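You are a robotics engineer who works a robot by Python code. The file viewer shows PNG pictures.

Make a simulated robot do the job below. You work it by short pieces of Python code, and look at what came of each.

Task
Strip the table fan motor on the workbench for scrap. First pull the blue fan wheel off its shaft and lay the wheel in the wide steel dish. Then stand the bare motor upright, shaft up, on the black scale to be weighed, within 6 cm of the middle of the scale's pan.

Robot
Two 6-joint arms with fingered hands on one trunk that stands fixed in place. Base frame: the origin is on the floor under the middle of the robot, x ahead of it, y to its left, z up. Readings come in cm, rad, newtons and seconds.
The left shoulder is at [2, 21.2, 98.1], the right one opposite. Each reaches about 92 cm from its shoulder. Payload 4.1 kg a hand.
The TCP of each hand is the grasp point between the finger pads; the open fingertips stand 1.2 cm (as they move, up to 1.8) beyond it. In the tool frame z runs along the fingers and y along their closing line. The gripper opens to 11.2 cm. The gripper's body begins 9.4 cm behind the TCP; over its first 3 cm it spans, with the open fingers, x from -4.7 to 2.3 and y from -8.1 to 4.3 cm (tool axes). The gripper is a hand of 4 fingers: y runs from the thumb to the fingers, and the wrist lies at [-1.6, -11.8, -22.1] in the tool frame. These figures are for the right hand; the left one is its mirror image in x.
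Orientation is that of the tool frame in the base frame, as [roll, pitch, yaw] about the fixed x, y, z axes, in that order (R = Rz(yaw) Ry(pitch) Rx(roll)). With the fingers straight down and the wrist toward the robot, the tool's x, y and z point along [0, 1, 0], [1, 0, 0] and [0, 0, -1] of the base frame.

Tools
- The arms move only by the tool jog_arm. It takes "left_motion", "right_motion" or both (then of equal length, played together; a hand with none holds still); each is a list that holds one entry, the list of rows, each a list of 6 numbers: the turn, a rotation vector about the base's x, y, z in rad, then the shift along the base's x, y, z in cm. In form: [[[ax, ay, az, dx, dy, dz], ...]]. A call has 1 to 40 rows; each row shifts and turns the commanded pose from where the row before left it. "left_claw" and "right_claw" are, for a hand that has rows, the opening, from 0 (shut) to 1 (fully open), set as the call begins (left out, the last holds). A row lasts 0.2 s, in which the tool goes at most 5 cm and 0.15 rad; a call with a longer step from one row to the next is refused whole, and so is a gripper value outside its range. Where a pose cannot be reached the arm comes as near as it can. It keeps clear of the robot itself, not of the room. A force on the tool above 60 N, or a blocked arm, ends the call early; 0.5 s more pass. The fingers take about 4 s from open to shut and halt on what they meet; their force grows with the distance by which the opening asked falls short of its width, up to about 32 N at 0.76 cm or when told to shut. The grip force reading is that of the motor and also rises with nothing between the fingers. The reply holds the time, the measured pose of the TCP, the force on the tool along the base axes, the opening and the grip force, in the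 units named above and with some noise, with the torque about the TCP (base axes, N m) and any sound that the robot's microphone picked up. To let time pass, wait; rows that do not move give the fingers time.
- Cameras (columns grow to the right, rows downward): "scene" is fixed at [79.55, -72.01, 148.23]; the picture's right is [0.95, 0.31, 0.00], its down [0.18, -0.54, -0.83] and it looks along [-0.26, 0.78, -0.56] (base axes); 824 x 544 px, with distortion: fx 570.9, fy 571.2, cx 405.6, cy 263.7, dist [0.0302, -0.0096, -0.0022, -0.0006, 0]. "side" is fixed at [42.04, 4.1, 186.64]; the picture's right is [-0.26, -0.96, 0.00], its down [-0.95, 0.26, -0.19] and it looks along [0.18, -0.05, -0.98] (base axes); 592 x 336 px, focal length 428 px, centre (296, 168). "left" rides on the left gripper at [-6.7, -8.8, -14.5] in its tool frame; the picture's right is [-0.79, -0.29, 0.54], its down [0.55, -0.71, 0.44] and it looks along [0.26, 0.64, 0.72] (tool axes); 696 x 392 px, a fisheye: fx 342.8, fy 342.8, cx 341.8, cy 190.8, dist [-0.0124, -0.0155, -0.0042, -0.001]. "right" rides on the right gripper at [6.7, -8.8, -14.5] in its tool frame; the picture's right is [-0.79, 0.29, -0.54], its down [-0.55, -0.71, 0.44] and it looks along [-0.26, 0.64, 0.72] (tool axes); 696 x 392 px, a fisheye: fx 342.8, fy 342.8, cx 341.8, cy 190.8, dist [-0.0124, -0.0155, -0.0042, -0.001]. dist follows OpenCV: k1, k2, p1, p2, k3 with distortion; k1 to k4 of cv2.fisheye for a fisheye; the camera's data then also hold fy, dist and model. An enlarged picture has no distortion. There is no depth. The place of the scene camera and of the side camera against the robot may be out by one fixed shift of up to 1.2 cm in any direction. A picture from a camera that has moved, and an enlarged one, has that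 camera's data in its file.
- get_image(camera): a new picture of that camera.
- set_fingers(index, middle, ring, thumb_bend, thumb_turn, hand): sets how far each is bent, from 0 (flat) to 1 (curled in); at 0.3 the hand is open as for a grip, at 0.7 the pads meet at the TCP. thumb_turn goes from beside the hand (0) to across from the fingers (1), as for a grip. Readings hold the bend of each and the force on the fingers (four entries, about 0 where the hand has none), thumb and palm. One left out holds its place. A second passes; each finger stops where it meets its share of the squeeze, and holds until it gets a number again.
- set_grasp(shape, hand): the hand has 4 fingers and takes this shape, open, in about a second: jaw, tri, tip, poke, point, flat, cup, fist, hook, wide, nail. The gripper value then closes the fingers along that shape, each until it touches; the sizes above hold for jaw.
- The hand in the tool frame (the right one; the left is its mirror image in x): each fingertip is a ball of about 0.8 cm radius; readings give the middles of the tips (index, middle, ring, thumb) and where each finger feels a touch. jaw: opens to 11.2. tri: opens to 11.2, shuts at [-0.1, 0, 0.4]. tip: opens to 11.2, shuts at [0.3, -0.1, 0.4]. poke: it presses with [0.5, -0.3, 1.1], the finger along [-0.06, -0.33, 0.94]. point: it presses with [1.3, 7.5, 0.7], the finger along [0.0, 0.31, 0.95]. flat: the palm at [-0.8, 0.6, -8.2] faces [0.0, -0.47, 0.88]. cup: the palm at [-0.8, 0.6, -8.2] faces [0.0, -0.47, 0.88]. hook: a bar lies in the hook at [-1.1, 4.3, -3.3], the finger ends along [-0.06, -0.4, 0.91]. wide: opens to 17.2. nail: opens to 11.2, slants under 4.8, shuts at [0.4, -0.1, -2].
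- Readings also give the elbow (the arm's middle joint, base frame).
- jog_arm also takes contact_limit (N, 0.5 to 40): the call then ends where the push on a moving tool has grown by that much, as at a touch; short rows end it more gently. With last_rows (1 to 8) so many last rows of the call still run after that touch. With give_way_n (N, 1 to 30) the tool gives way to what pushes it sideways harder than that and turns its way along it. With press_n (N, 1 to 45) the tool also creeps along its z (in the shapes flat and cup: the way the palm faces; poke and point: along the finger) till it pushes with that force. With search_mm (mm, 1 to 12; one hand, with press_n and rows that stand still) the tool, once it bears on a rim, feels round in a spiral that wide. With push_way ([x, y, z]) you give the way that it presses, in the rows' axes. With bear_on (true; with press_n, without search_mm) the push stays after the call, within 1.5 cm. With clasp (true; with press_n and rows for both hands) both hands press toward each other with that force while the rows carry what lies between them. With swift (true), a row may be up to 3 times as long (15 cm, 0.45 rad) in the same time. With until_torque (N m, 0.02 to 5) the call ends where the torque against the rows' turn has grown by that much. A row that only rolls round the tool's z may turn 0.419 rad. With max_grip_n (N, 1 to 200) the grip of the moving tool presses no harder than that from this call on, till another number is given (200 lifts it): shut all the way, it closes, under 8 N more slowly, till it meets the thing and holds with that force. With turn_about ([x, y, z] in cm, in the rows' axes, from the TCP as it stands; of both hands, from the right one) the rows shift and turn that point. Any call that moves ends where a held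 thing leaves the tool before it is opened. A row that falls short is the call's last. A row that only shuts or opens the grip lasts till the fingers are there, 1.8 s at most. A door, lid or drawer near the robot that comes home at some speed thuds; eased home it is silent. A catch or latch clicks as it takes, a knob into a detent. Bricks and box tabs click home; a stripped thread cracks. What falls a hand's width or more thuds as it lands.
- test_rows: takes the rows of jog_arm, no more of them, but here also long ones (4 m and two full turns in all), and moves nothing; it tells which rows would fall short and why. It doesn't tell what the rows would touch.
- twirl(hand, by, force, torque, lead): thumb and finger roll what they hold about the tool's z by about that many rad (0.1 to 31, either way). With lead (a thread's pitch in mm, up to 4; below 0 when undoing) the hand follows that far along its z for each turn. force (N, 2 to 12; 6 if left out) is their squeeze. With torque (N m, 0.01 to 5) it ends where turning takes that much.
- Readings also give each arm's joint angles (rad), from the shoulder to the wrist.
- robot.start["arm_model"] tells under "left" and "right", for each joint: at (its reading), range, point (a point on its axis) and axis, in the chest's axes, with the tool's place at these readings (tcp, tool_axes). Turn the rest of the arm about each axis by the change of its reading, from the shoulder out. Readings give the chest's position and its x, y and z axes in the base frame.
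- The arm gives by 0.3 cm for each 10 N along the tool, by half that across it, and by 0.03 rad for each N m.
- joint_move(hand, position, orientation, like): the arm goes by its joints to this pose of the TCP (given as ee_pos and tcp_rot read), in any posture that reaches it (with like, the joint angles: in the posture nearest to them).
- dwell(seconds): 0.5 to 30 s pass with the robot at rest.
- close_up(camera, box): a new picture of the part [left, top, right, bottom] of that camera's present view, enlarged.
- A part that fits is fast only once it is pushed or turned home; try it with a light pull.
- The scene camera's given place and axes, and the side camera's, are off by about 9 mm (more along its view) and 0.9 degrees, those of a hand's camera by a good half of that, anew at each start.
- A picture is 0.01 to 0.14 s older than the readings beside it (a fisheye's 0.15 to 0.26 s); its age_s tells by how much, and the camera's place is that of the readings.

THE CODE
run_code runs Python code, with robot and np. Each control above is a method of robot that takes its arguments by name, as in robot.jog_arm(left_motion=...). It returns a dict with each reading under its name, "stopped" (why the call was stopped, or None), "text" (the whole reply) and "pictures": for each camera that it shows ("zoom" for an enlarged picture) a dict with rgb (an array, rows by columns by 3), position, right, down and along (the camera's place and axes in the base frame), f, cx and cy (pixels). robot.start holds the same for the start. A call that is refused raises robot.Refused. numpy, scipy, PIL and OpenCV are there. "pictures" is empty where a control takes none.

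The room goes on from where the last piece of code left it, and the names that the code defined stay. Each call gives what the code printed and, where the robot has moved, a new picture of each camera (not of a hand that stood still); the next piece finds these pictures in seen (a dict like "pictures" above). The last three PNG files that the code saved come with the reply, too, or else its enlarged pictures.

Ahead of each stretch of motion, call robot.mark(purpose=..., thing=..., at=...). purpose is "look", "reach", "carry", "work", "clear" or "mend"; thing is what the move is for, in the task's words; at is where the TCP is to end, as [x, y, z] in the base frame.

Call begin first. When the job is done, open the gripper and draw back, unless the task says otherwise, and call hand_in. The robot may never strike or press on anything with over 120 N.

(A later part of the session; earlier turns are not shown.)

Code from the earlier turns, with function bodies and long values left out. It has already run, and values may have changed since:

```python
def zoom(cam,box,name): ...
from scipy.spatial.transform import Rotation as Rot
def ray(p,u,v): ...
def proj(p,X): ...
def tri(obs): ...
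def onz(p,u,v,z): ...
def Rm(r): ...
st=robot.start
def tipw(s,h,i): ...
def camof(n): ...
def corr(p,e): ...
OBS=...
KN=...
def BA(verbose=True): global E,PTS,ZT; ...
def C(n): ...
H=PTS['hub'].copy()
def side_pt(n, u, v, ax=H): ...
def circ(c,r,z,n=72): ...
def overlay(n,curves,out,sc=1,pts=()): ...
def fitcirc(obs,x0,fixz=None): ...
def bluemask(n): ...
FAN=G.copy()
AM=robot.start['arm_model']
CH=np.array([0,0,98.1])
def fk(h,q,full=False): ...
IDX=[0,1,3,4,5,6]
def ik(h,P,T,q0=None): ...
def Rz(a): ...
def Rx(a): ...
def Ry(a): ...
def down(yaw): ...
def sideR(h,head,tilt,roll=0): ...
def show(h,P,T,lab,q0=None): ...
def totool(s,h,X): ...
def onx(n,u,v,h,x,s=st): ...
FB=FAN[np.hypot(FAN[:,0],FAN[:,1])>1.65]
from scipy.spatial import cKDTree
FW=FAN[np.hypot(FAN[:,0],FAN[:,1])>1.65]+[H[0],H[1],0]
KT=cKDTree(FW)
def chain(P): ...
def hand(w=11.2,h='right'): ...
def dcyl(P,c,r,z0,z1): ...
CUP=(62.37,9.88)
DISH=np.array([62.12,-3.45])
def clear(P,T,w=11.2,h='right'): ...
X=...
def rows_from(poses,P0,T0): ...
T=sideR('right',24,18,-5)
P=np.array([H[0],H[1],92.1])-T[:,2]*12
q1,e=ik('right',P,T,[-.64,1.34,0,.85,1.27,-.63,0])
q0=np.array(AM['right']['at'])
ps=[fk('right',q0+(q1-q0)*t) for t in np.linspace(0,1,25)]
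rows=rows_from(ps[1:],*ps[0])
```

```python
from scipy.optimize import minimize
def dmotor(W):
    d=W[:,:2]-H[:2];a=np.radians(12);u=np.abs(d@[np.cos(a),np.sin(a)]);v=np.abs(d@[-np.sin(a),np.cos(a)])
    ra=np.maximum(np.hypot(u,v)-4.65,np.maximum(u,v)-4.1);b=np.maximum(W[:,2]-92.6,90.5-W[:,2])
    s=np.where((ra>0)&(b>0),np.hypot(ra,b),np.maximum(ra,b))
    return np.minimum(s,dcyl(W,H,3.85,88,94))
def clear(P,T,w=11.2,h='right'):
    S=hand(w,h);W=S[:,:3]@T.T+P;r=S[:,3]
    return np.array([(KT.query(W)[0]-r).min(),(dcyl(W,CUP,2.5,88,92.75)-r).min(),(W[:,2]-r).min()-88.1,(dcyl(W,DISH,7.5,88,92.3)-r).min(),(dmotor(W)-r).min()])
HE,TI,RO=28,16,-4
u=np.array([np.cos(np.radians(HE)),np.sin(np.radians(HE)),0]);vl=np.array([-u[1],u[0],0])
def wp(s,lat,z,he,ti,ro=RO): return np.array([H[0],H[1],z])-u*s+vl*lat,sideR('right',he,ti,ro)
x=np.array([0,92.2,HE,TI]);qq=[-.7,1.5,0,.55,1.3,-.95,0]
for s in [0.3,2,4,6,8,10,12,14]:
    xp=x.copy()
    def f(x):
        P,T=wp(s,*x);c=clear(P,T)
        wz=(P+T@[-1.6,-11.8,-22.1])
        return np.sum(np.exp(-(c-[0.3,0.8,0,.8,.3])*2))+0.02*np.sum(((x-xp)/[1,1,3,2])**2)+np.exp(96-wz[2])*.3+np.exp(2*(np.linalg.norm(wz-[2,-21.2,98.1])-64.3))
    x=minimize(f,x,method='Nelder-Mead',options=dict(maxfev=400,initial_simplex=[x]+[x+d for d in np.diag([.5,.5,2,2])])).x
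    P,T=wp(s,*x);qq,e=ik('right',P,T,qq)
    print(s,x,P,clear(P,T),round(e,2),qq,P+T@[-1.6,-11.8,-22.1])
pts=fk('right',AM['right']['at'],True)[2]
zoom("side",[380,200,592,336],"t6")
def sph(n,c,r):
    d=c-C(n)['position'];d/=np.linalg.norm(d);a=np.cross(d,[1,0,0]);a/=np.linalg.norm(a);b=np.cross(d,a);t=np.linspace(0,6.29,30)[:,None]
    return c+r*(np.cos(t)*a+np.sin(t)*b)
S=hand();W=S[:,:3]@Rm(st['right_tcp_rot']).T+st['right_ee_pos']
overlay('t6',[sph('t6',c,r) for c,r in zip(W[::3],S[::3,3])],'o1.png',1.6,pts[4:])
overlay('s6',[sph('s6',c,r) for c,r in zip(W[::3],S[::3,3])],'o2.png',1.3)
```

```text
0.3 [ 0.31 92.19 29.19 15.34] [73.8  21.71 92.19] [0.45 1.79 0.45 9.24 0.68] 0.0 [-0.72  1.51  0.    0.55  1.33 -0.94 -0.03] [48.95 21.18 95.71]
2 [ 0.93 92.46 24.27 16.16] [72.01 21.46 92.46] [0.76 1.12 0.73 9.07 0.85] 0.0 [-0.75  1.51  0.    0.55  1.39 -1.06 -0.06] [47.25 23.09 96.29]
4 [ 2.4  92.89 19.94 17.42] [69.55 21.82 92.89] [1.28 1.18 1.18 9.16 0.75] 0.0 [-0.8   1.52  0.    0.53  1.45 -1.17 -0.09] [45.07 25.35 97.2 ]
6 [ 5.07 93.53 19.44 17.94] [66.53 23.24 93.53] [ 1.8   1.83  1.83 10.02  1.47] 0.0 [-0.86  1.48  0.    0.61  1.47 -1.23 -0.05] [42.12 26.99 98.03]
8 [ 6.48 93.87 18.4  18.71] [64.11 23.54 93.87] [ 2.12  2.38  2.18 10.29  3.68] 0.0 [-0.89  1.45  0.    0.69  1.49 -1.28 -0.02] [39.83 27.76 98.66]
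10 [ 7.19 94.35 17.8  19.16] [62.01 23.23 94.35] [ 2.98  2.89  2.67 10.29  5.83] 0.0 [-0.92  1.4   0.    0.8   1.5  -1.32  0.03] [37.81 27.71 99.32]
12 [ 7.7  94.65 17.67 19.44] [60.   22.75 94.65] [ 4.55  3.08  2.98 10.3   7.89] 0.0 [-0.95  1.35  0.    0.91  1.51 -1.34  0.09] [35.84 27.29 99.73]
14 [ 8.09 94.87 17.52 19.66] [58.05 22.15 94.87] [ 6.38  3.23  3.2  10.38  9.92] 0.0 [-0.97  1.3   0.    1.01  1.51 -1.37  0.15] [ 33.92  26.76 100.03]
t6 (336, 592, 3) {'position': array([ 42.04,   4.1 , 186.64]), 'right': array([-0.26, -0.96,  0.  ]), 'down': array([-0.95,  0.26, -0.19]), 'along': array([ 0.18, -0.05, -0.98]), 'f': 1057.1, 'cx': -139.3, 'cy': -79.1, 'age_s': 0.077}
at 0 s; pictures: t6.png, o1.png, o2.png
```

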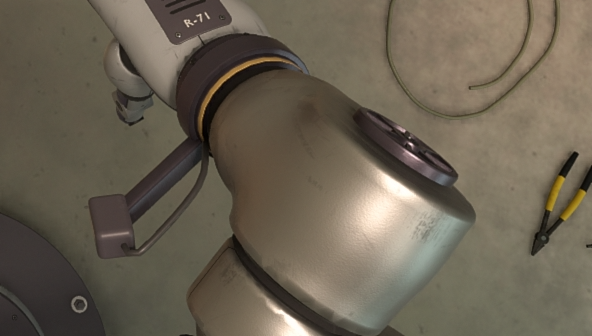

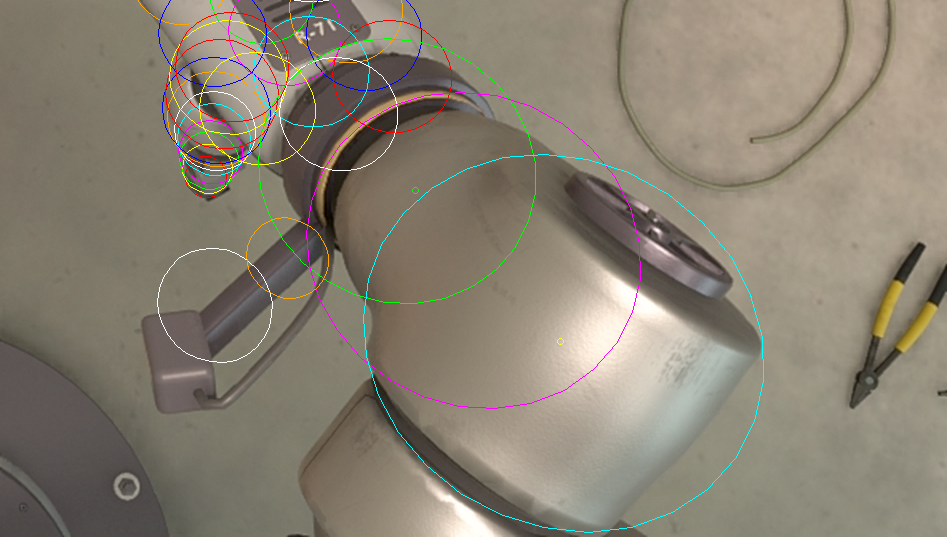

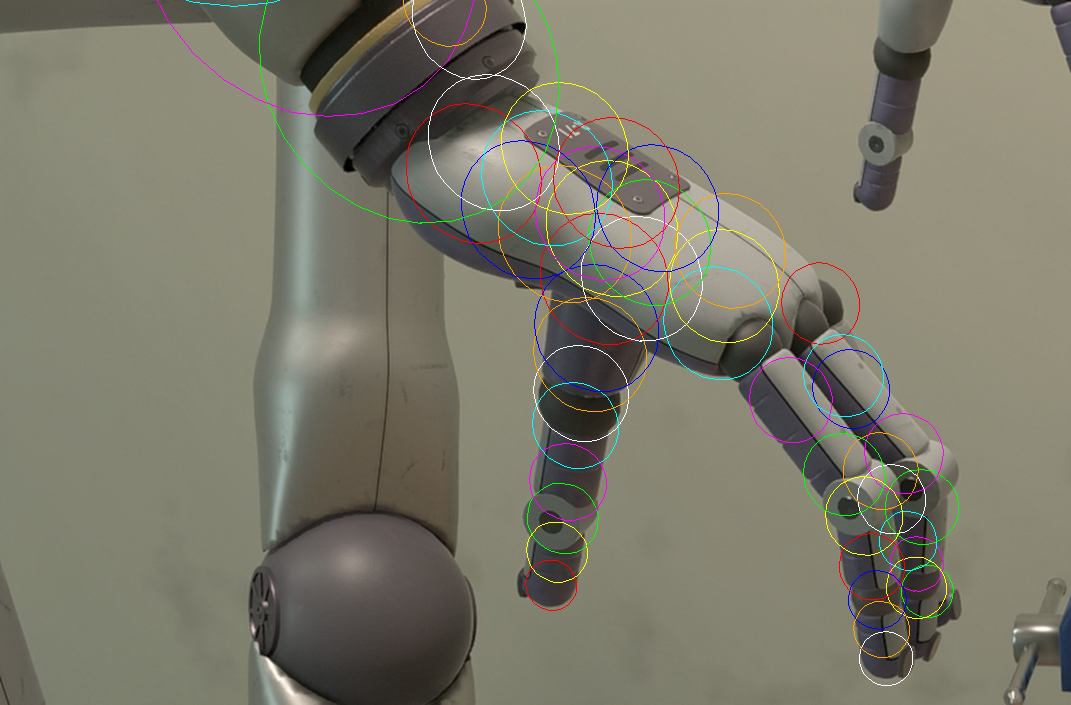

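```python
def frames(h,q):
    m=AM[h];R=np.eye(3);t=np.zeros(3);F=[]
    for i in range(7):
        p=np.array(m['point'][i]);a=np.array(m['axis'][i])
        if i!=2:
            Ri=Rot.from_rotvec(a/np.linalg.norm(a)*(q[i]-m['at'][i])).as_matrix();t=t+R@(p-Ri@p);R=R@Ri
        F.append((R.copy(),t.copy(),R@p+t+CH,R@a))
    return F
for h,q in [('right',AM['right']['at']),('right',[-0.72,1.51,0,0.55,1.33,-0.94,-0.03]),('right',[-0.11,0.68,0,1.68,0.95,-0.72,0.26]),('left',AM['left']['at'])]:
    print(h,q)
    for i,F in enumerate(frames(h,q)): print('  ',i,F[2],F[3])
for he in [-60,-33,-10,12]:
  for q0 in ([-.2,1,0,1.2,-1,-.6,0],[-.2,1,0,1.2,1,-.6,-2],[-.2,1,0,1.2,1.5,.6,-2.5],[-.2,1,0,1.2,-1.5,.6,0]):
    q=show('left',[74,21.6,92.2],sideR('left',he,17,4),f'L {he}',q0);print('      axis5',frames('left',q)[5][3])
```

```text
right [-0.70756, 0.10489, 0.0, 1.67988, -0.6901, 1.08996, 0.75765]
   0 [  2.   -15.66  82.96] [ 0.    0.34 -0.94]
   1 [  2.   -21.19  98.1 ] [-0.65  0.71  0.26]
   2 [  2.89 -24.29 108.79] [0. 0. 0.]
   3 [  7.71 -29.17 134.19] [-0.65  0.71  0.26]
   4 [ 14.97 -23.9  137.86] [0.74 0.67 0.02]
   5 [ 32.93 -15.38 140.8 ] [-0.6   0.68 -0.41]
   6 [ 37.13 -15.05 135.21] [ 0.6   0.05 -0.8 ]
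right [-0.72, 1.51, 0, 0.55, 1.33, -0.94, -0.03]
   0 [  2.   -15.66  82.96] [-0.    0.34 -0.94]
   1 [  2.   -21.19  98.1 ] [-0.66  0.71  0.26]
   2 [ 10.38 -14.52 101.26] [0. 0. 0.]
   3 [ 30.1    2.43 105.27] [-0.66  0.71  0.26]
   4 [ 37.35   8.75 106.49] [ 0.66  0.71 -0.24]
   5 [48.86 21.28 95.8 ] [0.19 0.16 0.97]
   6 [55.69 20.31 94.65] [ 0.98 -0.14 -0.16]
right [-0.11, 0.68, 0, 1.68, 0.95, -0.72, 0.26]
   0 [  2.   -15.66  82.96] [ 0.    0.34 -0.94]
   1 [  2.   -21.19  98.1 ] [-0.11  0.93  0.34]
   2 [  8.98 -23.45 106.52] [0. 0. 0.]
   3 [ 28.07 -27.63 124.13] [-0.11  0.93  0.34]
   4 [ 36.92 -25.4  120.88] [ 0.7   0.32 -0.64]
   5 [ 47.1  -21.91 103.9 ] [0.51 0.41 0.76]
   6 [ 53.09 -24.2  101.1 ] [ 0.86 -0.33 -0.4 ]
left [-0.61296, -0.10507, 0.0, 1.70344, -0.69534, 1.23674, 0.70441]
   0 [ 2.   15.66 82.96] [0.   0.34 0.94]
   1 [ 2.   21.19 98.1 ] [ 0.58  0.77 -0.28]
   2 [  1.04  25.63 108.3 ] [0. 0. 0.]
   3 [  1.76  34.17 133.17] [ 0.58  0.77 -0.28]
   4 [  9.19  30.43 138.14] [-0.82  0.55 -0.17]
   5 [ 27.66  24.94 143.85] [0.46 0.8  0.39]
   6 [ 31.86  25.27 138.26] [-0.6  -0.05  0.8 ]
L -60 left err 0.00 [ 0.16  0.85  0.    1.69 -0.68 -0.75  1.38] elb [ 32.  33. 117.] w [53. 35. 96.] [59. 32. 95.]
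      axis5 [0.39 0.92 0.04]
L -60 left err 0.00 [ 0.3   0.88  0.    1.31  1.93  0.61 -1.21] elb [ 32.  37. 115.] w [53. 35. 96.] [59. 32. 95.]
      axis5 [-0.41 -0.73 -0.55]
L -60 left err 0.00 [ 0.3   0.88  0.    1.31  1.93  0.61 -1.21] elb [ 32.  37. 115.] w [53. 35. 96.] [59. 32. 95.]
      axis5 [-0.41 -0.73 -0.55]
L -60 left err 0.00 [ 0.16  0.85  0.    1.69 -0.68 -0.75  1.38] elb [ 32.  33. 117.] w [53. 35. 96.] [59. 32. 95.]
      axis5 [0.39 0.92 0.04]
L -33 left err 0.00 [-0.06  0.85  0.    1.73  0.27 -0.87  0.84] elb [ 32.  27. 119.] w [49. 24. 96.] [56. 24. 95.]
      axis5 [-0.16  0.87 -0.47]
L -33 left err 0.00 [-0.06  0.85  0.    1.73  0.27 -0.87  0.84] elb [ 32.  27. 119.] w [49. 24. 96.] [56. 24. 95.]
      axis5 [-0.16  0.87 -0.47]
L -33 left err 2.07 [ 0.25  0.85  0.    1.7   2.86  0.82 -1.99] elb [ 31.  36. 116.] w [50. 27. 96.] [56. 27. 94.]
      axis5 [ 0.02 -0.98  0.19]
L -33 left err 0.00 [-0.06  0.85  0.    1.73  0.27 -0.87  0.84] elb [ 32.  27. 119.] w [49. 24. 96.] [56. 24. 95.]
      axis5 [-0.16  0.87 -0.47]
L -10 left err 0.00 [-0.21  0.95  0.    1.54  0.86 -1.08  0.55] elb [ 34.  21. 118.] w [50. 14. 96.] [56. 17. 95.]
      axis5 [-0.45  0.56 -0.7 ]
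L -10 left err 0.00 [-0.21  0.95  0.    1.54  0.86 -1.08  0.55] elb [ 34.  21. 118.] w [50. 14. 96.] [56. 17. 95.]
      axis5 [-0.45  0.56 -0.7 ]
L -10 left err 9.59 [ 0.29  0.88  0.    1.71  2.86  0.94 -1.94] elb [ 32.  37. 115.] w [49. 28. 94.] [56. 28. 93.]
      axis5 [ 0.05 -0.98  0.2 ]
L -10 left err 0.00 [-0.21  0.95  0.    1.54  0.86 -1.08  0.55] elb [ 34.  21. 118.] w [50. 14. 96.] [56. 17. 95.]
      axis5 [-0.45  0.56 -0.7 ]
L 12 left err 0.00 [-0.29  1.12  0.    1.17  1.25 -1.33  0.31] elb [ 36.  16. 114.] w [55.  6. 96.] [59. 11. 95.]
      axis5 [-0.5   0.21 -0.84]
L 12 left err 0.00 [-0.29  1.12  0.    1.17  1.25 -1.33  0.31] elb [ 36.  16. 114.] w [55.  6. 96.] [59. 11. 95.]
      axis5 [-0.5   0.21 -0.84]
L 12 left err 16.79 [ 0.32  0.92  0.    1.72  2.86  1.06 -1.92] elb [ 32.  37. 113.] w [48. 28. 91.] [55. 29. 91.]
      axis5 [ 0.07 -0.97  0.21]
L 12 left err 0.00 [-0.29  1.12  0.    1.17  1.25 -1.33  0.31] elb [ 36.  16. 114.] w [55.  6. 96.] [59. 11. 95.]
      axis5 [-0.5   0.21 -0.84]
at 0 s; pictures: none, as the robot has not moved
```

```python
def arm(h,q,w=11.2):
    F=frames(h,q);P,T=fk(h,q);S=hand(w,h);S[:,:3]=S[:,:3]@T.T+P
    w5=F[5][2]+F[5][3]*6.5
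    A=chain([list(F[1][2])+[5],list(F[3][2])+[5.5],list(F[4][2])+[4.5],list(w5)+[4.5]])
    return np.vstack([S,A])
def armdist(ql,qr,wl=11.2,wr=11.2):
    A=arm('left',ql,wl);B=arm('right',qr,wr);D=np.linalg.norm(A[:,None,:3]-B[None,:,:3],axis=2)-A[:,None,3]-B[None,:,3]
    i,j=np.unravel_index(D.argmin(),D.shape);return round(D.min(),1),int(i),int(j)
Ppre=np.array([60.5,21.5,98.0]);Tpre=sideR('right',22,20,-4)
q1,e=ik('right',Ppre,Tpre,[-.9,1.3,0,.9,1.4,-1.2,0]);q0=np.array(AM['right']['at']);print(q1,e)
for t in np.linspace(0,1,13):
    q=q0+(q1-q0)*t;p,T,pts=fk('right',q,True);print(p,pts[5],clear(p,T),armdist(AM['left']['at'],q))
TL=down(-10)@Rx(-5);print(TL)
ql=show('left',[74.2,21.6,99.4],TL,'hub',[-.17,.94,0,.7,-.4,.9,0])
print(armdist(ql,[-0.72,1.51,0,0.55,1.33,-0.94,-0.03],3,8.5))
```

```text
[-0.93  1.22  0.    1.05  1.47 -1.26  0.09] 2.077954933405148e-13
[ 44.58 -12.81 118.66] [ 32.93 -15.38 140.8 ] [37.62 32.56 29.36 25.89 42.93] (np.float64(20.2), 133, 133)
[ 46.25  -3.9  117.75] [ 35.35 -12.31 138.79] [30.14 27.25 28.37 24.23 35.91] (np.float64(16.2), 133, 133)
[ 47.5    4.44 117.78] [ 37.4   -9.06 136.44] [25.48 24.7  28.07 24.12 31.49] (np.float64(12.7), 133, 133)
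[ 48.72  11.84 118.54] [ 39.04  -5.66 133.8 ] [22.49 24.56 28.34 26.03 28.55] (np.float64(10.1), 133, 133)
[ 50.22  18.   119.63] [ 40.27  -2.16 130.89] [21.78 26.16 28.99 29.24 27.48] (np.float64(6.4), 28, 1)
[ 52.19  22.78 120.59] [ 41.07   1.39 127.77] [21.52 28.09 29.63 31.29 27.28] (np.float64(1.4), 28, 3)
[ 54.59  26.09 120.92] [ 41.44   4.95 124.48] [20.7  28.58 29.87 30.05 26.79] (np.float64(1.2), 28, 9)
[ 57.26  27.98 120.22] [ 41.4    8.48 121.06] [19.09 26.34 28.2  28.18 25.27] (np.float64(2.8), 45, 133)
[ 59.83  28.55 118.2 ] [ 40.97  11.93 117.55] [16.23 23.51 24.7  26.36 22.39] (np.float64(0.7), 41, 133)
[ 61.87  27.97 114.76] [ 40.18  15.26 113.99] [12.11 19.86 21.14 23.68 18.17] (np.float64(-0.8), 30, 133)
[ 62.91  26.44 110.01] [ 39.07  18.44 110.4 ] [ 7.54 15.09 17.55 19.49 12.99] (np.float64(0.7), 28, 133)
[ 62.54  24.19 104.26] [ 37.68  21.43 106.82] [ 2.49  9.1  12.57 14.3   8.32] (np.float64(3.2), 0, 158)
[60.5 21.5 98. ] [ 36.05  24.21 103.25] [3.65 2.8  6.33 9.77 8.5 ] (np.float64(4.8), 0, 157)
[[ 0.17  0.98  0.09]
 [ 0.98 -0.17 -0.02]
 [ 0.    0.09 -1.  ]]
hub left err 0.00 [-0.16  0.84  0.    0.93 -0.39  0.7   0.06] elb [ 32.  24. 121.] w [ 61.  26. 120.] [ 66.  25. 115.]
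(np.float64(3.9), 28, 33)
at 0 s; pictures: none, as the robot has not moved
```

```python
from scipy.spatial.transform import Slerp
def jac(h,q):
    F=frames(h,q);P,T=fk(h,q);return np.array([np.concatenate([np.cross(F[i][3],P-F[i][2])/30,F[i][3]]) for i in IDX]).T
def lerp(P0,T0,P1,T1,t,tr=None):
    tr=t if tr is None else tr
    return np.array(P0)*(1-t)+np.array(P1)*t,Rot.from_rotvec(Rot.from_matrix(T1@T0.T).as_rotvec()*tr).as_matrix()@T0
P0,T0=fk('right',q0);T0=Rot.from_matrix(T0).as_matrix()
for name,g in [('lin',lambda t:t),('early',lambda t:1-(1-t)**2),('late',lambda t:t*t)]:
    q=q0.copy();print(name)
    for i,t in enumerate(np.linspace(0,1,31)):
        p,T=lerp(P0,T0,Ppre,Tpre,t,g(t));q,e=ik('right',p,T,q)
        if i%3==0: print(p,q,round(e,2),round(np.linalg.det(jac('right',q)),2),armdist(AM['left']['at'],q)[0],clear(p,T).min().round(1))
print(np.linalg.det(jac('right',q1)))
```

```text
lin
[ 44.58 -12.81 118.66] [-0.71  0.1   0.    1.68 -0.69  1.09  0.76] 0.0 1.22 20.2 25.9
[ 46.17  -9.38 116.59] [-0.72  0.12  0.    1.82 -0.82  0.92  1.07] 0.0 1.11 18.1 23.9
[ 47.76  -5.95 114.53] [-0.73  0.14  0.    1.95 -1.03  0.79  1.45] 0.0 0.99 16.4 21.7
[ 49.36  -2.52 112.46] [-0.72  0.2   0.    2.06 -1.31  0.71  1.9 ] 0.0 0.91 15.2 19.4
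[ 50.95   0.91 110.4 ] [-0.71  0.28  0.    2.13 -1.6   0.71  2.35] 0.0 0.95 14.9 17.2
[ 52.54   4.34 108.33] [-0.72  0.39  0.    2.14 -1.82  0.79  2.75] 0.0 1.08 13.0 14.8
[ 54.13   7.78 106.26] [-0.75  0.52  0.    2.1  -1.89  0.9   3.  ] 0.48 1.28 9.9 12.4
[ 55.72  11.21 104.2 ] [-0.82  0.67  0.    1.93 -1.74  0.98  3.  ] 2.89 1.51 5.0 10.0
[ 57.32  14.64 102.13] [-0.87  0.84  0.    1.71 -1.6   1.08  3.  ] 4.97 1.7 1.7 6.9
[ 58.91  18.07 100.07] [-0.91  1.05  0.    1.4  -1.48  1.21  3.  ] 6.55 1.73 3.8 4.3
[60.5 21.5 98. ] [-0.96  1.84  0.    0.03 -1.5   1.5   2.8 ] 5.76 -1.01 10.5 2.8
early
[ 44.58 -12.81 118.66] [-0.71  0.1   0.    1.68 -0.69  1.09  0.76] 0.0 1.22 20.2 25.9
[ 46.17  -9.38 116.59] [-0.71  0.06  0.    1.93 -0.94  0.84  1.3 ] 0.0 0.98 18.4 24.2
[ 47.76  -5.95 114.53] [-0.7   0.08  0.    2.14 -1.35  0.71  1.98] 0.0 0.82 16.9 21.8
[ 49.36  -2.52 112.46] [-0.69  0.16  0.    2.25 -1.74  0.75  2.61] 0.0 0.86 15.7 19.1
[ 50.95   0.91 110.4 ] [-0.72  0.3   0.    2.26 -1.89  0.9   3.  ] 0.48 1.04 15.1 16.4
[ 52.54   4.34 108.33] [-0.8   0.44  0.    2.11 -1.71  0.99  3.  ] 3.51 1.31 11.5 13.8
[ 54.13   7.78 106.26] [-0.86  0.6   0.    1.93 -1.58  1.07  3.  ] 5.84 1.55 6.9 11.3
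[ 55.72  11.21 104.2 ] [-0.89  0.77  0.    1.72 -1.48  1.15  3.  ] 7.41 1.74 2.3 9.0
[ 57.32  14.64 102.13] [-0.92  0.95  0.    1.48 -1.42  1.24  3.  ] 8.18 1.79 1.0 6.2
[ 58.91  18.07 100.07] [-0.94  1.18  0.    1.16 -1.4   1.35  3.  ] 8.05 1.55 4.3 3.8
[60.5 21.5 98. ] [-0.96  1.84  0.    0.03 -1.5   1.5   2.8 ] 5.76 -1.01 10.5 2.8
late
[ 44.58 -12.81 118.66] [-0.71  0.1   0.    1.68 -0.69  1.09  0.76] 0.0 1.22 20.2 25.9
[ 46.17  -9.38 116.59] [-0.73  0.17  0.    1.71 -0.73  1.02  0.86] 0.0 1.24 17.7 23.4
[ 47.76  -5.95 114.53] [-0.74  0.24  0.    1.75 -0.8   0.94  1.01] 0.0 1.23 15.8 21.2
[ 49.36  -2.52 112.46] [-0.75  0.29  0.    1.8  -0.91  0.85  1.22] 0.0 1.17 14.7 19.3
[ 50.95   0.91 110.4 ] [-0.75  0.35  0.    1.86 -1.08  0.76  1.52] 0.0 1.1 14.4 17.4
[ 52.54   4.34 108.33] [-0.75  0.42  0.    1.92 -1.33  0.7   1.91] 0.0 1.06 11.7 15.3
[ 54.13   7.78 106.26] [-0.74  0.5   0.    1.97 -1.61  0.72  2.36] 0.0 1.13 9.2 13.1
[ 55.72  11.21 104.2 ] [-0.75  0.61  0.    1.98 -1.83  0.82  2.8 ] 0.0 1.3 6.7 10.6
[ 57.32  14.64 102.13] [-0.81  0.77  0.    1.86 -1.8   0.95  3.  ] 1.57 1.54 4.0 7.7
[ 58.91  18.07 100.07] [-0.89  0.98  0.    1.55 -1.58  1.11  3.  ] 4.85 1.72 3.9 4.8
[60.5 21.5 98. ] [-0.96  1.84  0.    0.03 -1.5   1.5   2.8 ] 5.76 -1.01 10.5 2.8
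-1.92503266964518
at 0 s; pictures: none, as the robot has not moved
```

```python
res=[]
for P in [(52,0,108),(54,6,105),(56,12,102),(58,16,100),(55,18,99),(52,10,102)]:
  for he in [10,22,35]:
    for ti in [20,35,50]:
      for ro in [-4,-25,20]:
        T=sideR('right',he,ti,ro);q,e=ik('right',np.array(P,float),T,[-.8,.7,0,1.8,1.0,-.9,0.3])
        if e>.01 or np.linalg.det(jac('right',q))>-0.6: continue
        qs=[q0+(q-q0)*t for t in np.linspace(0,1,11)];ps=[fk('right',x) for x in qs]+[(Ppre,Tpre)]
        R=np.array(rows_from(ps[1:],*ps[0]))
        res.append((np.linalg.norm(R[:,3:],axis=1).sum().round(1),np.linalg.norm(R[:,:3],axis=1).sum().round(2),min(armdist(AM['left']['at'],x)[0] for x in qs),P,he,ti,ro,q))
for r_ in sorted(res,key=lambda r:r[0]+10*r[1])[:20]: print(*r_)
```

```text
61.1 2.51 6.7 (58, 16, 100) 35 20 -25 [-0.87  0.98  0.    1.7   0.92 -1.23  0.3 ]
61.4 2.58 6.0 (58, 16, 100) 35 35 -25 [-0.86  0.88  0.    1.58  1.2  -0.99 -0.13]
62.7 2.51 8.0 (56, 12, 102) 35 20 -25 [-0.86  0.86  0.    1.87  0.9  -1.26  0.35]
63.7 2.45 4.6 (58, 16, 100) 35 20 -4 [-0.88  0.94  0.    1.57  1.22 -1.08  0.35]
62.6 2.57 7.3 (56, 12, 102) 35 35 -25 [-0.85  0.76  0.    1.74  1.18 -1.   -0.09]
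63.2 2.55 5.6 (55, 18, 99) 35 20 -25 [-0.94  1.01  0.    1.72  0.98 -1.28  0.33]
65.0 2.44 5.8 (56, 12, 102) 35 20 -4 [-0.87  0.82  0.    1.74  1.19 -1.1   0.4 ]
63.2 2.62 4.7 (55, 18, 99) 35 35 -25 [-0.93  0.91  0.    1.61  1.23 -1.05 -0.09]
65.3 2.48 9.2 (54, 6, 105) 35 20 -25 [-0.83  0.68  0.    2.07  0.86 -1.26  0.38]
64.8 2.54 8.1 (54, 6, 105) 35 35 -25 [-0.82  0.58  0.    1.92  1.15 -0.98 -0.09]
65.5 2.49 3.8 (55, 18, 99) 35 20 -4 [-0.94  0.97  0.    1.6   1.26 -1.14  0.39]
65.0 2.58 6.3 (52, 10, 102) 35 35 -25 [-0.9   0.69  0.    1.91  1.17 -1.06 -0.  ]
65.8 2.54 7.3 (52, 10, 102) 35 20 -25 [-0.91  0.8   0.    2.03  0.92 -1.34  0.43]
67.4 2.42 8.1 (54, 6, 105) 35 20 -4 [-0.84  0.64  0.    1.93  1.16 -1.08  0.41]
67.6 2.46 6.7 (52, 10, 102) 35 20 -4 [-0.92  0.75  0.    1.91  1.19 -1.16  0.49]
65.8 2.66 3.2 (58, 16, 100) 35 35 -4 [-0.85  0.89  0.    1.42  1.56 -0.99 -0.17]
68.3 2.45 10.5 (52, 0, 108) 35 20 -25 [-0.78  0.49  0.    2.22  0.82 -1.23  0.36]
67.6 2.52 10.0 (52, 0, 108) 35 35 -25 [-0.77  0.39  0.    2.05  1.14 -0.93 -0.14]
64.2 2.9 3.5 (58, 16, 100) 35 50 -25 [-0.82  0.86  0.    1.39  1.6  -0.9  -0.7 ]
66.9 2.64 4.2 (56, 12, 102) 35 35 -4 [-0.84  0.76  0.    1.58  1.53 -0.98 -0.13]
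at 0 s; pictures: none, as the robot has not moved
```

```python
Pa=np.array([57,15.5,101.]);Ta=sideR('right',32,22,-16)
qa,e=ik('right',Pa,Ta,[-.8,.7,0,1.8,1.0,-.9,0.3]);print(qa,e)
qs=[q0+(qa-q0)*t for t in np.linspace(0,1,21)]
print(min(armdist(AM['left']['at'],x)[0] for x in qs),min(clear(*fk('right',x)).min() for x in qs))
robot.mark(purpose="reach",thing="fan motor",at=[73.9,21.5,92.2])
last=robot.joint_move(hand='right',position=Pa.tolist(),orientation=Rot.from_matrix(Ta).as_euler('xyz').tolist(),like=qa.tolist())
print(last['text'])
```

```text
[-0.9   0.93  0.    1.63  1.15 -1.18  0.24] 1.2875473494561291e-12
4.8 6.055512085515628
t: 3.4
left_ee_pos: [39.52, 24.25, 121.75]
left_tcp_rot: [3.141, 0.0, 1.649]
left_force: [0.2, 0.0, -0.1]
left_torque: [0.01, 0.04, 0.0]
left_grip_width: 11.14
left_finger_force: 0.1
left_shape: jaw
left_bend: [0.3, 0.3, 0.3, 0.3, 0.97]
left_finger forces: [0.0, 0.0, 0.0, 0.0, 0.0, 0.0]
left_fingertips: [[-1.3, 6.33, 0.43], [1.06, 6.38, 0.4], [3.42, 6.43, 0.03], [0.02, -6.43, 0.2]]
left_joint angles: [-0.613, -0.105, 0.0, 1.703, -0.695, 1.237, 0.705]
left_elbow: [1.8, 34.45, 133.01]
right_ee_pos: [56.93, 15.41, 101.01]
right_tcp_rot: [2.54, -1.099, 1.21]
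right_force: [-0.5, -0.3, 0.3]
right_torque: [0.0, 0.02, 0.0]
right_grip_width: 11.2
right_finger_force: 0.0
right_shape: jaw
right_bend: [0.3, 0.3, 0.3, 0.3, 0.97]
right_finger forces: [0.0, 0.0, 0.0, 0.0, 0.0, 0.0]
right_fingertips: [[1.15, 6.24, 0.44], [-1.14, 6.36, 0.36], [-3.36, 6.39, 0.01], [-0.09, -6.41, 0.19]]
right_joint angles: [-0.904, 0.934, 0.0, 1.628, 1.155, -1.182, 0.241]
right_elbow: [21.8, -4.23, 124.82]
chest position: [-0.02, -0.1, 98.04]
chest axes: [[1.0, 0.0, 0.0], [0.0, 1.0, 0.0], [0.0, 0.0, 1.0]]
at 3 s; pictures: scene, right, side
```

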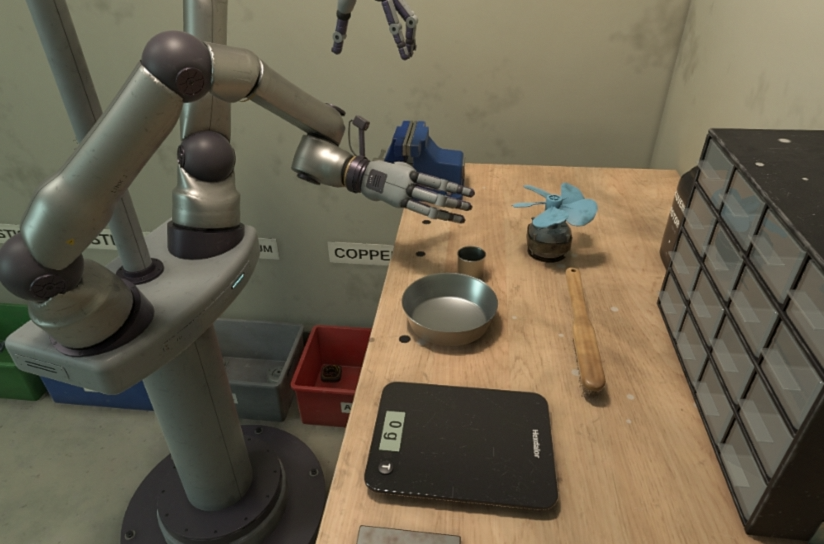

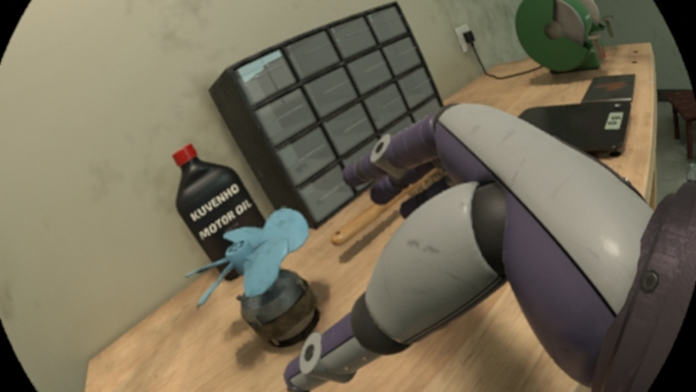

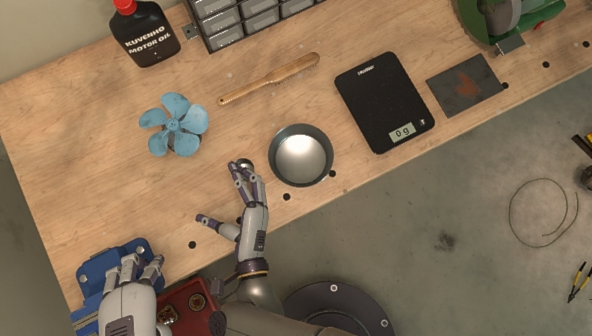

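```python
stA=last
zoom("right",[180,195,345,355],"r5");zoom("scene",[385,155,500,235],"s7");zoom("side",[180,145,290,245],"t7")
cv=[circ(H,3.6,88.1),circ(H,4.1,90.6),circ(H,4.1,92.5),circ(H,1.25,99.56)]
overlay('r5',cv,'o1.png',1.3)
tp=[tipw(last,'right',i) for i in range(4)]
overlay('s7',[sph('s7',c,.8) for c in tp],'o2.png',1);overlay('t7',[sph('t7',c,.8) for c in tp],'o3.png',1.5)
```

```text
r5 (696, 696, 3) {'position': array([ 41.4 ,  17.88, 110.09]), 'right': array([-0.38, -0.82, -0.43]), 'down': array([-0.17,  0.52, -0.84]), 'along': array([ 0.91, -0.25, -0.33]), 'f': 1207.6, 'cx': 683.5, 'cy': -6.4, 'age_s': 0.235}
s7 (543, 824, 3) {'position': array([ 79.55, -72.01, 148.23]), 'right': array([0.95, 0.31, 0.  ]), 'down': array([ 0.18, -0.54, -0.83]), 'along': array([-0.26,  0.78, -0.56]), 'f': 3886.4, 'cx': 160.9, 'cy': 737.5, 'age_s': 0.102}
t7 (336, 592, 3) {'position': array([ 42.04,   4.1 , 186.64]), 'right': array([-0.26, -0.96,  0.  ]), 'down': array([-0.95,  0.26, -0.19]), 'along': array([ 0.18, -0.05, -0.98]), 'f': 1437.7, 'cx': 501.0, 'cy': 77.3, 'age_s': 0.052}
at 3 s; pictures: o1.png, o2.png, o3.png
```

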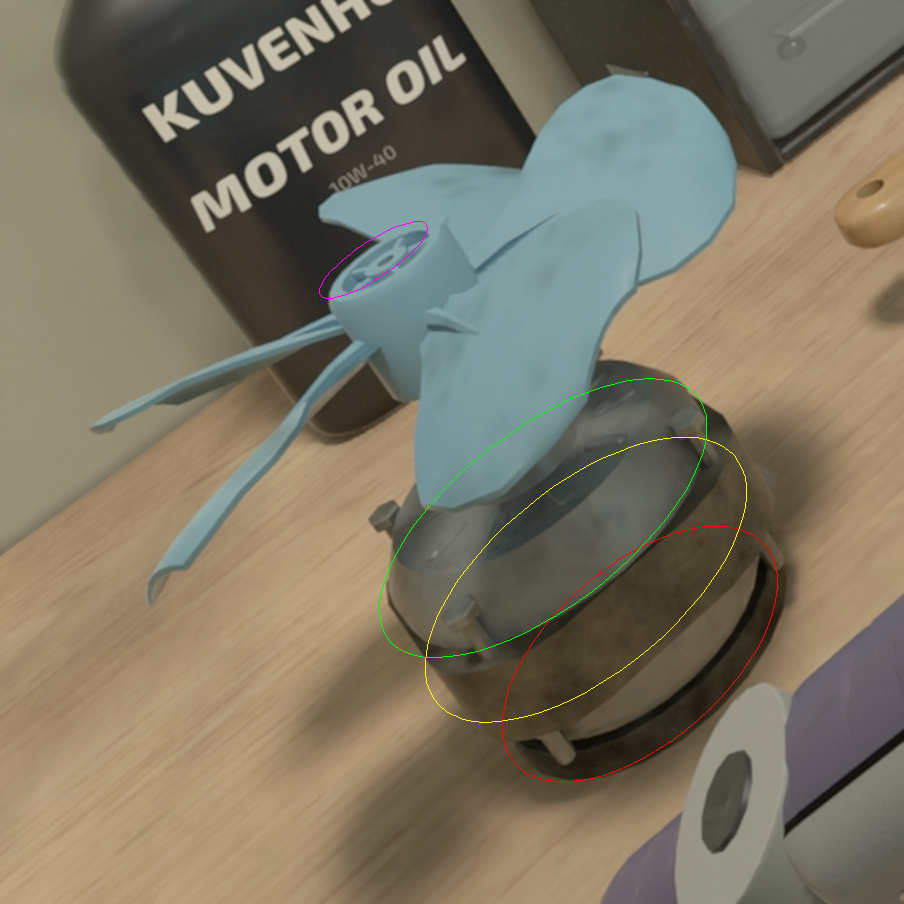

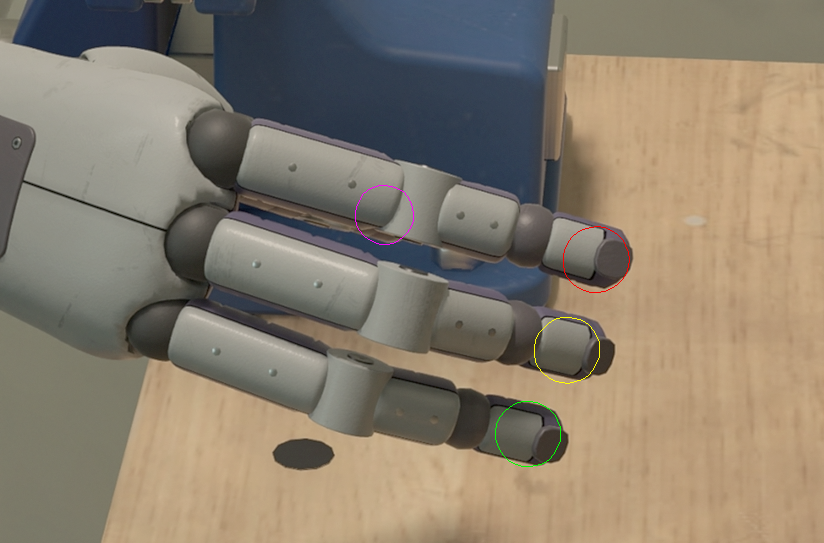

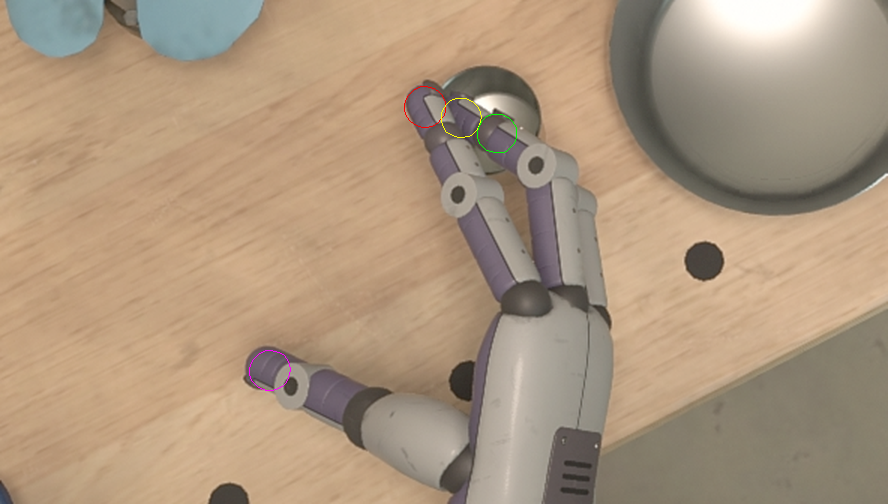

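```python
OBS['hub'].append(('r5',386/1.3,261/1.3));OBS['bh'].append(('r5',870/1.3,189/1.3));OBS['b1'].append(('r5',685/1.3,423/1.3))
OBS['b2']=[('r5',459/1.3,611/1.3),('s1',280,261),('l1',347,536),('t1',287,257)]
KN+=[('t7',267/1.5,369/1.5,tp[3]),('t7',425/1.5,106/1.5,tp[0])]
BA()
H=PTS['hub'].copy();FW=FAN[np.hypot(FAN[:,0],FAN[:,1])>1.65]+[H[0],H[1],H[2]-99.56];KT=cKDTree(FW)
def onplane(n,u,v,p0,nn):
    o,d=ray(C(n),u,v);return o+d*((p0-o)@nn)/(d@nn)
nn=np.array([np.cos(np.radians(192)),np.sin(np.radians(192)),0])
print('stator top/bottom',onplane('r5',620/1.3,575/1.3,H+4.0*nn,nn),onplane('r5',665/1.3,650/1.3,H+4.0*nn,nn))
print('hub',[side_pt('r5',u/1.3,v/1.3,H) for u,v in [(329,303),(397,399),(448,228),(375,350),(340,320)]])
```

```text
kn s3 [-0.05 -0.04 -0.  ]
kn s3 [0.15 0.09 0.03]
kn s4 [-0.1  -0.    0.18]
kn s4 [0.01 0.02 0.04]
kn l2 [0.04 0.02 0.05]
kn l2 [0.01 0.08 0.05]
kn r2 [-0.02 -0.1   0.01]
kn r2 [ 0.03 -0.08  0.07]
kn t7 [-0.02 -0.06 -0.01]
kn t7 [0.06 0.03 0.02]
cost 24.22334064933881 ZT 88.02109162110472 sd [0.14 0.13 0.07 0.11]
scene [-0.26  0.78  0.81] [ 0.16 -1.18  0.44]
side [ 0.35 -0.    0.17] [-0.12  0.32  0.15]
left [-0.54  0.18 -0.49] [0.37 0.23 0.03]
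right [-0.13 -0.12 -0.42] [ 0.22 -0.37  0.06]
hub [74.13 21.53 99.45]
bh [79.42 10.8  92.05]
h1 [49.34 25.57 88.02]
h2 [51.77 13.85 88.02]
h3 [54.24  2.11 88.02]
h4 [56.65 -9.61 88.03]
p1 [86.73  7.72 87.99]
p2 [71.72  0.65 88.02]
p3 [ 51.88 -11.26  88.03]
p4 [77.16 17.66 88.03]
T [ 62.47 -33.3   90.01]
b1 [71.91 18.11 93.54]
p5 [79.33 -1.37 87.94]
b2 [70.66 23.81 93.56]
stator top/bottom [70.18 20.84 92.42] [70.16 20.94 90.36]
hub [(np.float64(-1.36), np.float64(99.37)), (np.float64(-1.37), np.float64(96.74)), (np.float64(1.41), np.float64(99.27)), (np.float64(-1.16), np.float64(97.94)), (np.float64(-1.38), np.float64(98.92))]
at 3 s; pictures: none, as the robot has not moved
```

```python
robot.mark(purpose="reach",thing="blue fan wheel",at=[74.1,21.5,99.3])
last=robot.set_grasp(shape='tri',hand='left')
def rep(s,hs=('left','right')):
    print('t',s['t'],'stopped',s['stopped'])
    for h in hs:
        for k in ['ee_pos','tcp_rot','force','torque','grip_width','finger_force','bend','finger forces','fingertips','joint angles']: print(' ',h,k,s[h+'_'+k])
    print([l for l in s['text'].split('\n') if l.split(':')[0] not in st])
rep(last,['left'])
from scipy.interpolate import PchipInterpolator, CubicSpline
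def cur(h,s=None):
    s=last if s is None else s;return np.array(s[h+'_ee_pos'],float),Rm(s[h+'_tcp_rot'])
def spline(keys,idx):
    T0=keys[0][1];V=np.array([np.concatenate([P,Rot.from_matrix(T@T0.T).as_rotvec()]) for P,T in keys])
    f=PchipInterpolator(idx,V);return [(v[:3],Rot.from_rotvec(v[3:]).as_matrix()@T0) for v in f(np.arange(idx[-1]+1))]
def SR(he,ti,ro): return sideR('right',he,ti,ro)
PG=np.array([73.85,21.5,92.1]);TG=SR(29,16,-4.5)
pr=spline([cur('right'),([62.5,20.8,96.5],SR(24,19,-8)),([66.8,22,93.9],SR(22,18,-5)),([69.6,21.6,92.95],SR(22,17.4,-4.5)),([72,21.35,92.4],SR(25,16.5,-4.5)),(PG,TG)],[0,6,10,13,16,20])
TL=down(-12)@Rx(-4)
pl=spline([cur('left'),([52,23.5,119.5],down(-2)@Rx(-3)),([66,22.3,112],down(-9)@Rx(-5)),([73,21.7,103.5],TL)],[0,7,14,20])
ql=last['left_joint angles'];qr=last['right_joint angles']
for a,b in zip(pl,pr):
    ql,e1=ik('left',*a,ql);qr,e2=ik('right',*b,qr);print(b[0],clear(*b),round(e1,2),round(e2,2),ql[3].round(2),qr[3].round(2),armdist(ql,qr,7),fk('right',qr,True)[2][5])
RL=rows_from(pl[1:],*pl[0]);RR=rows_from(pr[1:],*pr[0])
print(robot.test_rows(left_motion=[RL],right_motion=[RR])['text'])
```

```text
t 4.3 stopped None
  left ee_pos [39.51, 24.25, 121.75]
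  left tcp_rot [3.141, 0.0, 1.649]
  left force [0.0, -0.5, 0.3]
  left torque [-0.01, 0.03, -0.04]
  left grip_width 11.19
  left finger_force 0.0
  left bend [0.3, 0.3, 0.9, 0.3, 0.97]
  left finger forces [0.0, 0.0, 0.0, 0.0, 0.0, 0.0]
  left fingertips [[-1.3, 6.33, 0.43], [1.06, 6.38, 0.4], [2.69, -1.91, -3.92], [0.02, -6.43, 0.2]]
  left joint angles [-0.613, -0.105, 0.0, 1.703, -0.695, 1.237, 0.705]
[]
[ 56.94  15.42 101.04] [ 9.51  6.1  10.41  8.2  14.7 ] 0.0 0.0 1.7 1.63 (np.float64(8.4), 0, 159) [ 32.21  12.92 104.85]
[ 57.79  16.63 100.23] [ 8.06  5.09  9.74  8.09 13.21] 0.0 0.0 1.67 1.54 (np.float64(7.9), 0, 159) [ 32.99  15.01 104.06]
[58.68 17.74 99.44] [ 6.64  4.13  8.78  7.99 11.77] 0.0 0.0 1.64 1.45 (np.float64(7.8), 0, 159) [ 33.84  16.93 103.31]
[59.6  18.72 98.68] [ 5.29  3.19  7.84  7.92 10.35] 0.0 0.0 1.61 1.35 (np.float64(7.8), 0, 159) [ 34.76  18.65 102.6 ]
[60.54 19.58 97.93] [4.01 2.37 6.95 7.9  8.97] 0.0 0.0 1.57 1.26 (np.float64(8.0), 0, 159) [ 35.72  20.14 101.91]
[61.51 20.27 97.21] [2.84 1.89 6.08 7.96 7.64] 0.0 0.0 1.54 1.18 (np.float64(8.4), 0, 159) [ 36.71  21.37 101.25]
[62.5 20.8 96.5] [1.86 1.45 5.26 8.02 6.39] 0.0 0.0 1.5 1.1 (np.float64(8.9), 0, 159) [ 37.74  22.33 100.61]
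[63.55 21.23 95.78] [1.28 0.91 4.43 8.14 5.13] 0.0 0.0 1.45 1.01 (np.float64(9.5), 0, 159) [38.82 23.13 99.95]
[64.65 21.62 95.06] [1.37 0.41 3.61 8.35 3.87] 0.0 0.0 1.41 0.93 (np.float64(10.0), 0, 159) [39.96 23.85 99.29]
[65.76 21.89 94.41] [1.62 0.3  2.88 8.6  2.73] 0.0 0.0 1.36 0.85 (np.float64(10.4), 0, 133) [41.1  24.38 98.69]
[66.8 22.  93.9] [1.2  0.58 2.31 8.77 1.84] 0.0 0.0 1.3 0.78 (np.float64(10.1), 0, 133) [42.16 24.58 98.2 ]
[67.78 21.92 93.52] [0.98 0.71 1.9  8.82 1.24] 0.0 0.0 1.25 0.73 (np.float64(9.6), 0, 133) [43.13 24.51 97.8 ]
[68.71 21.75 93.21] [0.97 0.74 1.57 8.83 0.9 ] 0.0 0.0 1.19 0.68 (np.float64(9.2), 0, 133) [44.06 24.34 97.43]
[69.6  21.6  92.95] [1.   0.79 1.29 8.88 0.71] 0.0 0.0 1.13 0.63 (np.float64(8.8), 0, 133) [44.93 24.2  97.12]
[70.47 21.49 92.73] [0.95 0.82 1.06 8.93 0.7 ] 0.0 0.0 1.08 0.6 (np.float64(8.4), 0, 133) [45.77 23.84 96.79]
[71.31 21.39 92.54] [0.77 0.79 0.87 8.9  0.82] 0.0 0.0 1.03 0.59 (np.float64(8.1), 0, 133) [46.53 23.21 96.46]
[72.   21.35 92.4 ] [0.6  0.96 0.73 8.86 0.88] 0.0 0.0 0.97 0.58 (np.float64(7.9), 0, 133) [47.18 22.63 96.22]
[72.57 21.35 92.29] [0.48 1.06 0.62 8.86 0.91] 0.0 0.0 0.92 0.57 (np.float64(7.8), 0, 133) [47.72 22.19 96.07]
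[73.09 21.37 92.2 ] [0.45 1.25 0.53 8.89 0.92] 0.0 0.0 0.88 0.57 (np.float64(7.9), 0, 133) [48.22 21.77 95.93]
[73.52 21.42 92.13] [0.39 1.46 0.46 8.95 0.67] 0.0 0.0 0.83 0.56 (np.float64(7.5), 0, 20) [48.64 21.37 95.81]
[73.85 21.5  92.1 ] [0.33 1.63 0.42 9.04 0.47] 0.0 0.0 0.8 0.56 (np.float64(6.3), 0, 20) [48.97 21.02 95.73]
every row is in reach
left fingertips at the last pose, as now bent (base frame): [[79.0, 19.2, 103.5], [79.6, 21.4, 103.5], [71.5, 24.8, 107.2], [66.8, 23.0, 102.8]]
right fingertips at the last pose, as now bent (base frame): [[77.7, 16.6, 93.6], [77.2, 16.1, 91.4], [76.4, 15.4, 89.3], [70.8, 27.2, 91.5]]
at 4 s; pictures: scene, side
```

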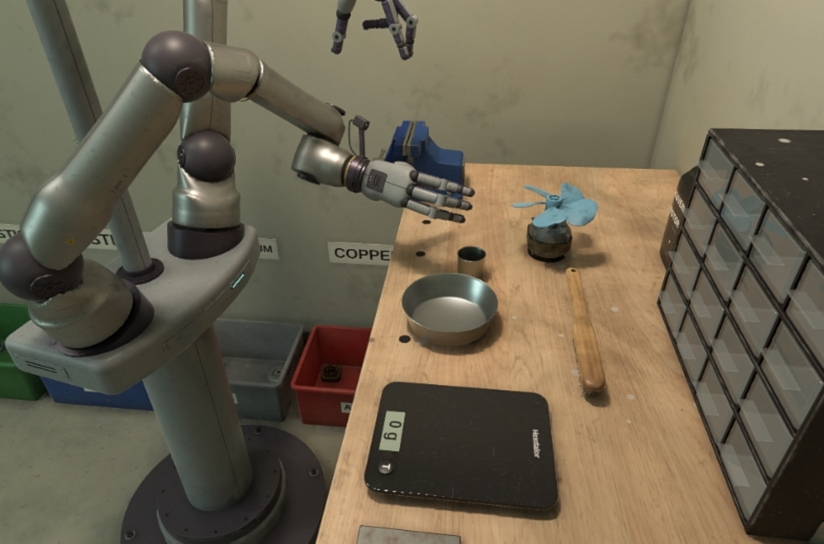

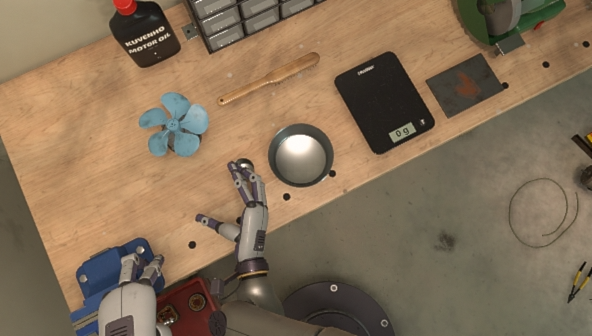

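```python
pr=spline([cur('right'),([62.2,21.7,96.7],SR(22,19,-8)),([66.5,23.0,94.0],SR(20,18,-5)),([69.3,22.0,93.05],SR(20.5,17.4,-4.5))],[0,6,10,14])
pl=spline([cur('left'),([50,23.6,119.8],down(-2)@Rx(-3)),([62,22.6,114.5],down(-8)@Rx(-5)),([70.5,21.9,107],down(-11)@Rx(-4.5))],[0,5,10,14])
ql=last['left_joint angles'];qr=last['right_joint angles'];mn=[];ad=[]
for a,b in zip(pl,pr):
    ql,e1=ik('left',*a,ql);qr,e2=ik('right',*b,qr);mn.append(clear(*b));ad.append(armdist(ql,qr,7)[0])
print(np.min(mn,0),min(ad))
RL=rows_from(pl[1:],*pl[0]);RR=rows_from(pr[1:],*pr[0])
assert np.min(mn)>0.6 and min(ad)>4
robot.mark(purpose="reach",thing="fan motor (right hand) and blue fan wheel (left hand)",at=PG.tolist())
last=robot.jog_arm(left_motion=[RL],right_motion=[RR],left_claw=0.42);rep(last)
```

```text
[0.97 1.23 1.39 8.2  0.42] 7.5
Traceback (most recent call last):
  File "code25", line 9, in <module>
    assert np.min(mn)>0.6 and min(ad)>4
           ^^^^^^^^^^^^^^^^^^^^^^^^^^^^
AssertionError
at 4 s; pictures: none, as the robot has not moved
```

```python
pr=spline([cur('right'),([62.2,21.7,96.7],SR(22,19,-8)),([66.4,22.7,94.1],SR(20,18,-5)),([69.3,21.65,93.1],SR(20.5,17.4,-4.5))],[0,6,10,14])
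mn=[clear(*b) for b in pr];print(np.min(mn,0))
RR=rows_from(pr[1:],*pr[0])
assert np.min(mn)>0.6
robot.mark(purpose="reach",thing="fan motor (right hand) and blue fan wheel (left hand)",at=PG.tolist())
last=robot.jog_arm(left_motion=[RL],right_motion=[RR],left_claw=0.42);rep(last)
```

```text
[0.99 0.9  1.44 8.2  0.75]
t 7.6 stopped None
  left ee_pos [70.53, 21.88, 106.96]
  left tcp_rot [3.064, 0.0, 1.378]
  left force [0.7, -0.3, -0.4]
  left torque [0.0, 0.01, 0.0]
  left grip_width 4.8
  left finger_force 0.1
  left bend [0.54, 0.53, 0.94, 0.52, 1.0]
  left finger forces [0.0, 0.1, 0.0, 0.0, 0.1, 0.1]
  left fingertips [[-0.89, 3.09, 0.4], [1.1, 3.07, 0.42], [2.7, -2.14, -4.46], [-0.03, -3.23, 0.31]]
  left joint angles [-0.208, 0.726, 0.0, 0.892, -0.358, 0.876, 0.024]
  right ee_pos [69.4, 21.7, 93.05]
  right tcp_rot [2.884, -1.258, 0.628]
  right force [-0.3, -0.4, 0.3]
  right torque [-0.01, -0.03, 0.02]
  right grip_width 11.2
  right finger_force 0.0
  right bend [0.3, 0.3, 0.3, 0.3, 0.97]
  right finger forces [0.0, 0.1, 0.1, 0.0, 0.1, 0.0]
  right fingertips [[1.15, 6.24, 0.44], [-1.14, 6.36, 0.36], [-3.36, 6.39, 0.01], [-0.09, -6.41, 0.19]]
  right joint angles [-0.803, 1.494, 0.0, 0.585, 1.429, -1.162, -0.063]
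["left joints allow a turn about the tool's z of: [0.349, -1.047]", "right joints allow a turn about the tool's z of: [1.92, -3.491]"]
at 8 s; pictures: scene, right, left, side
```

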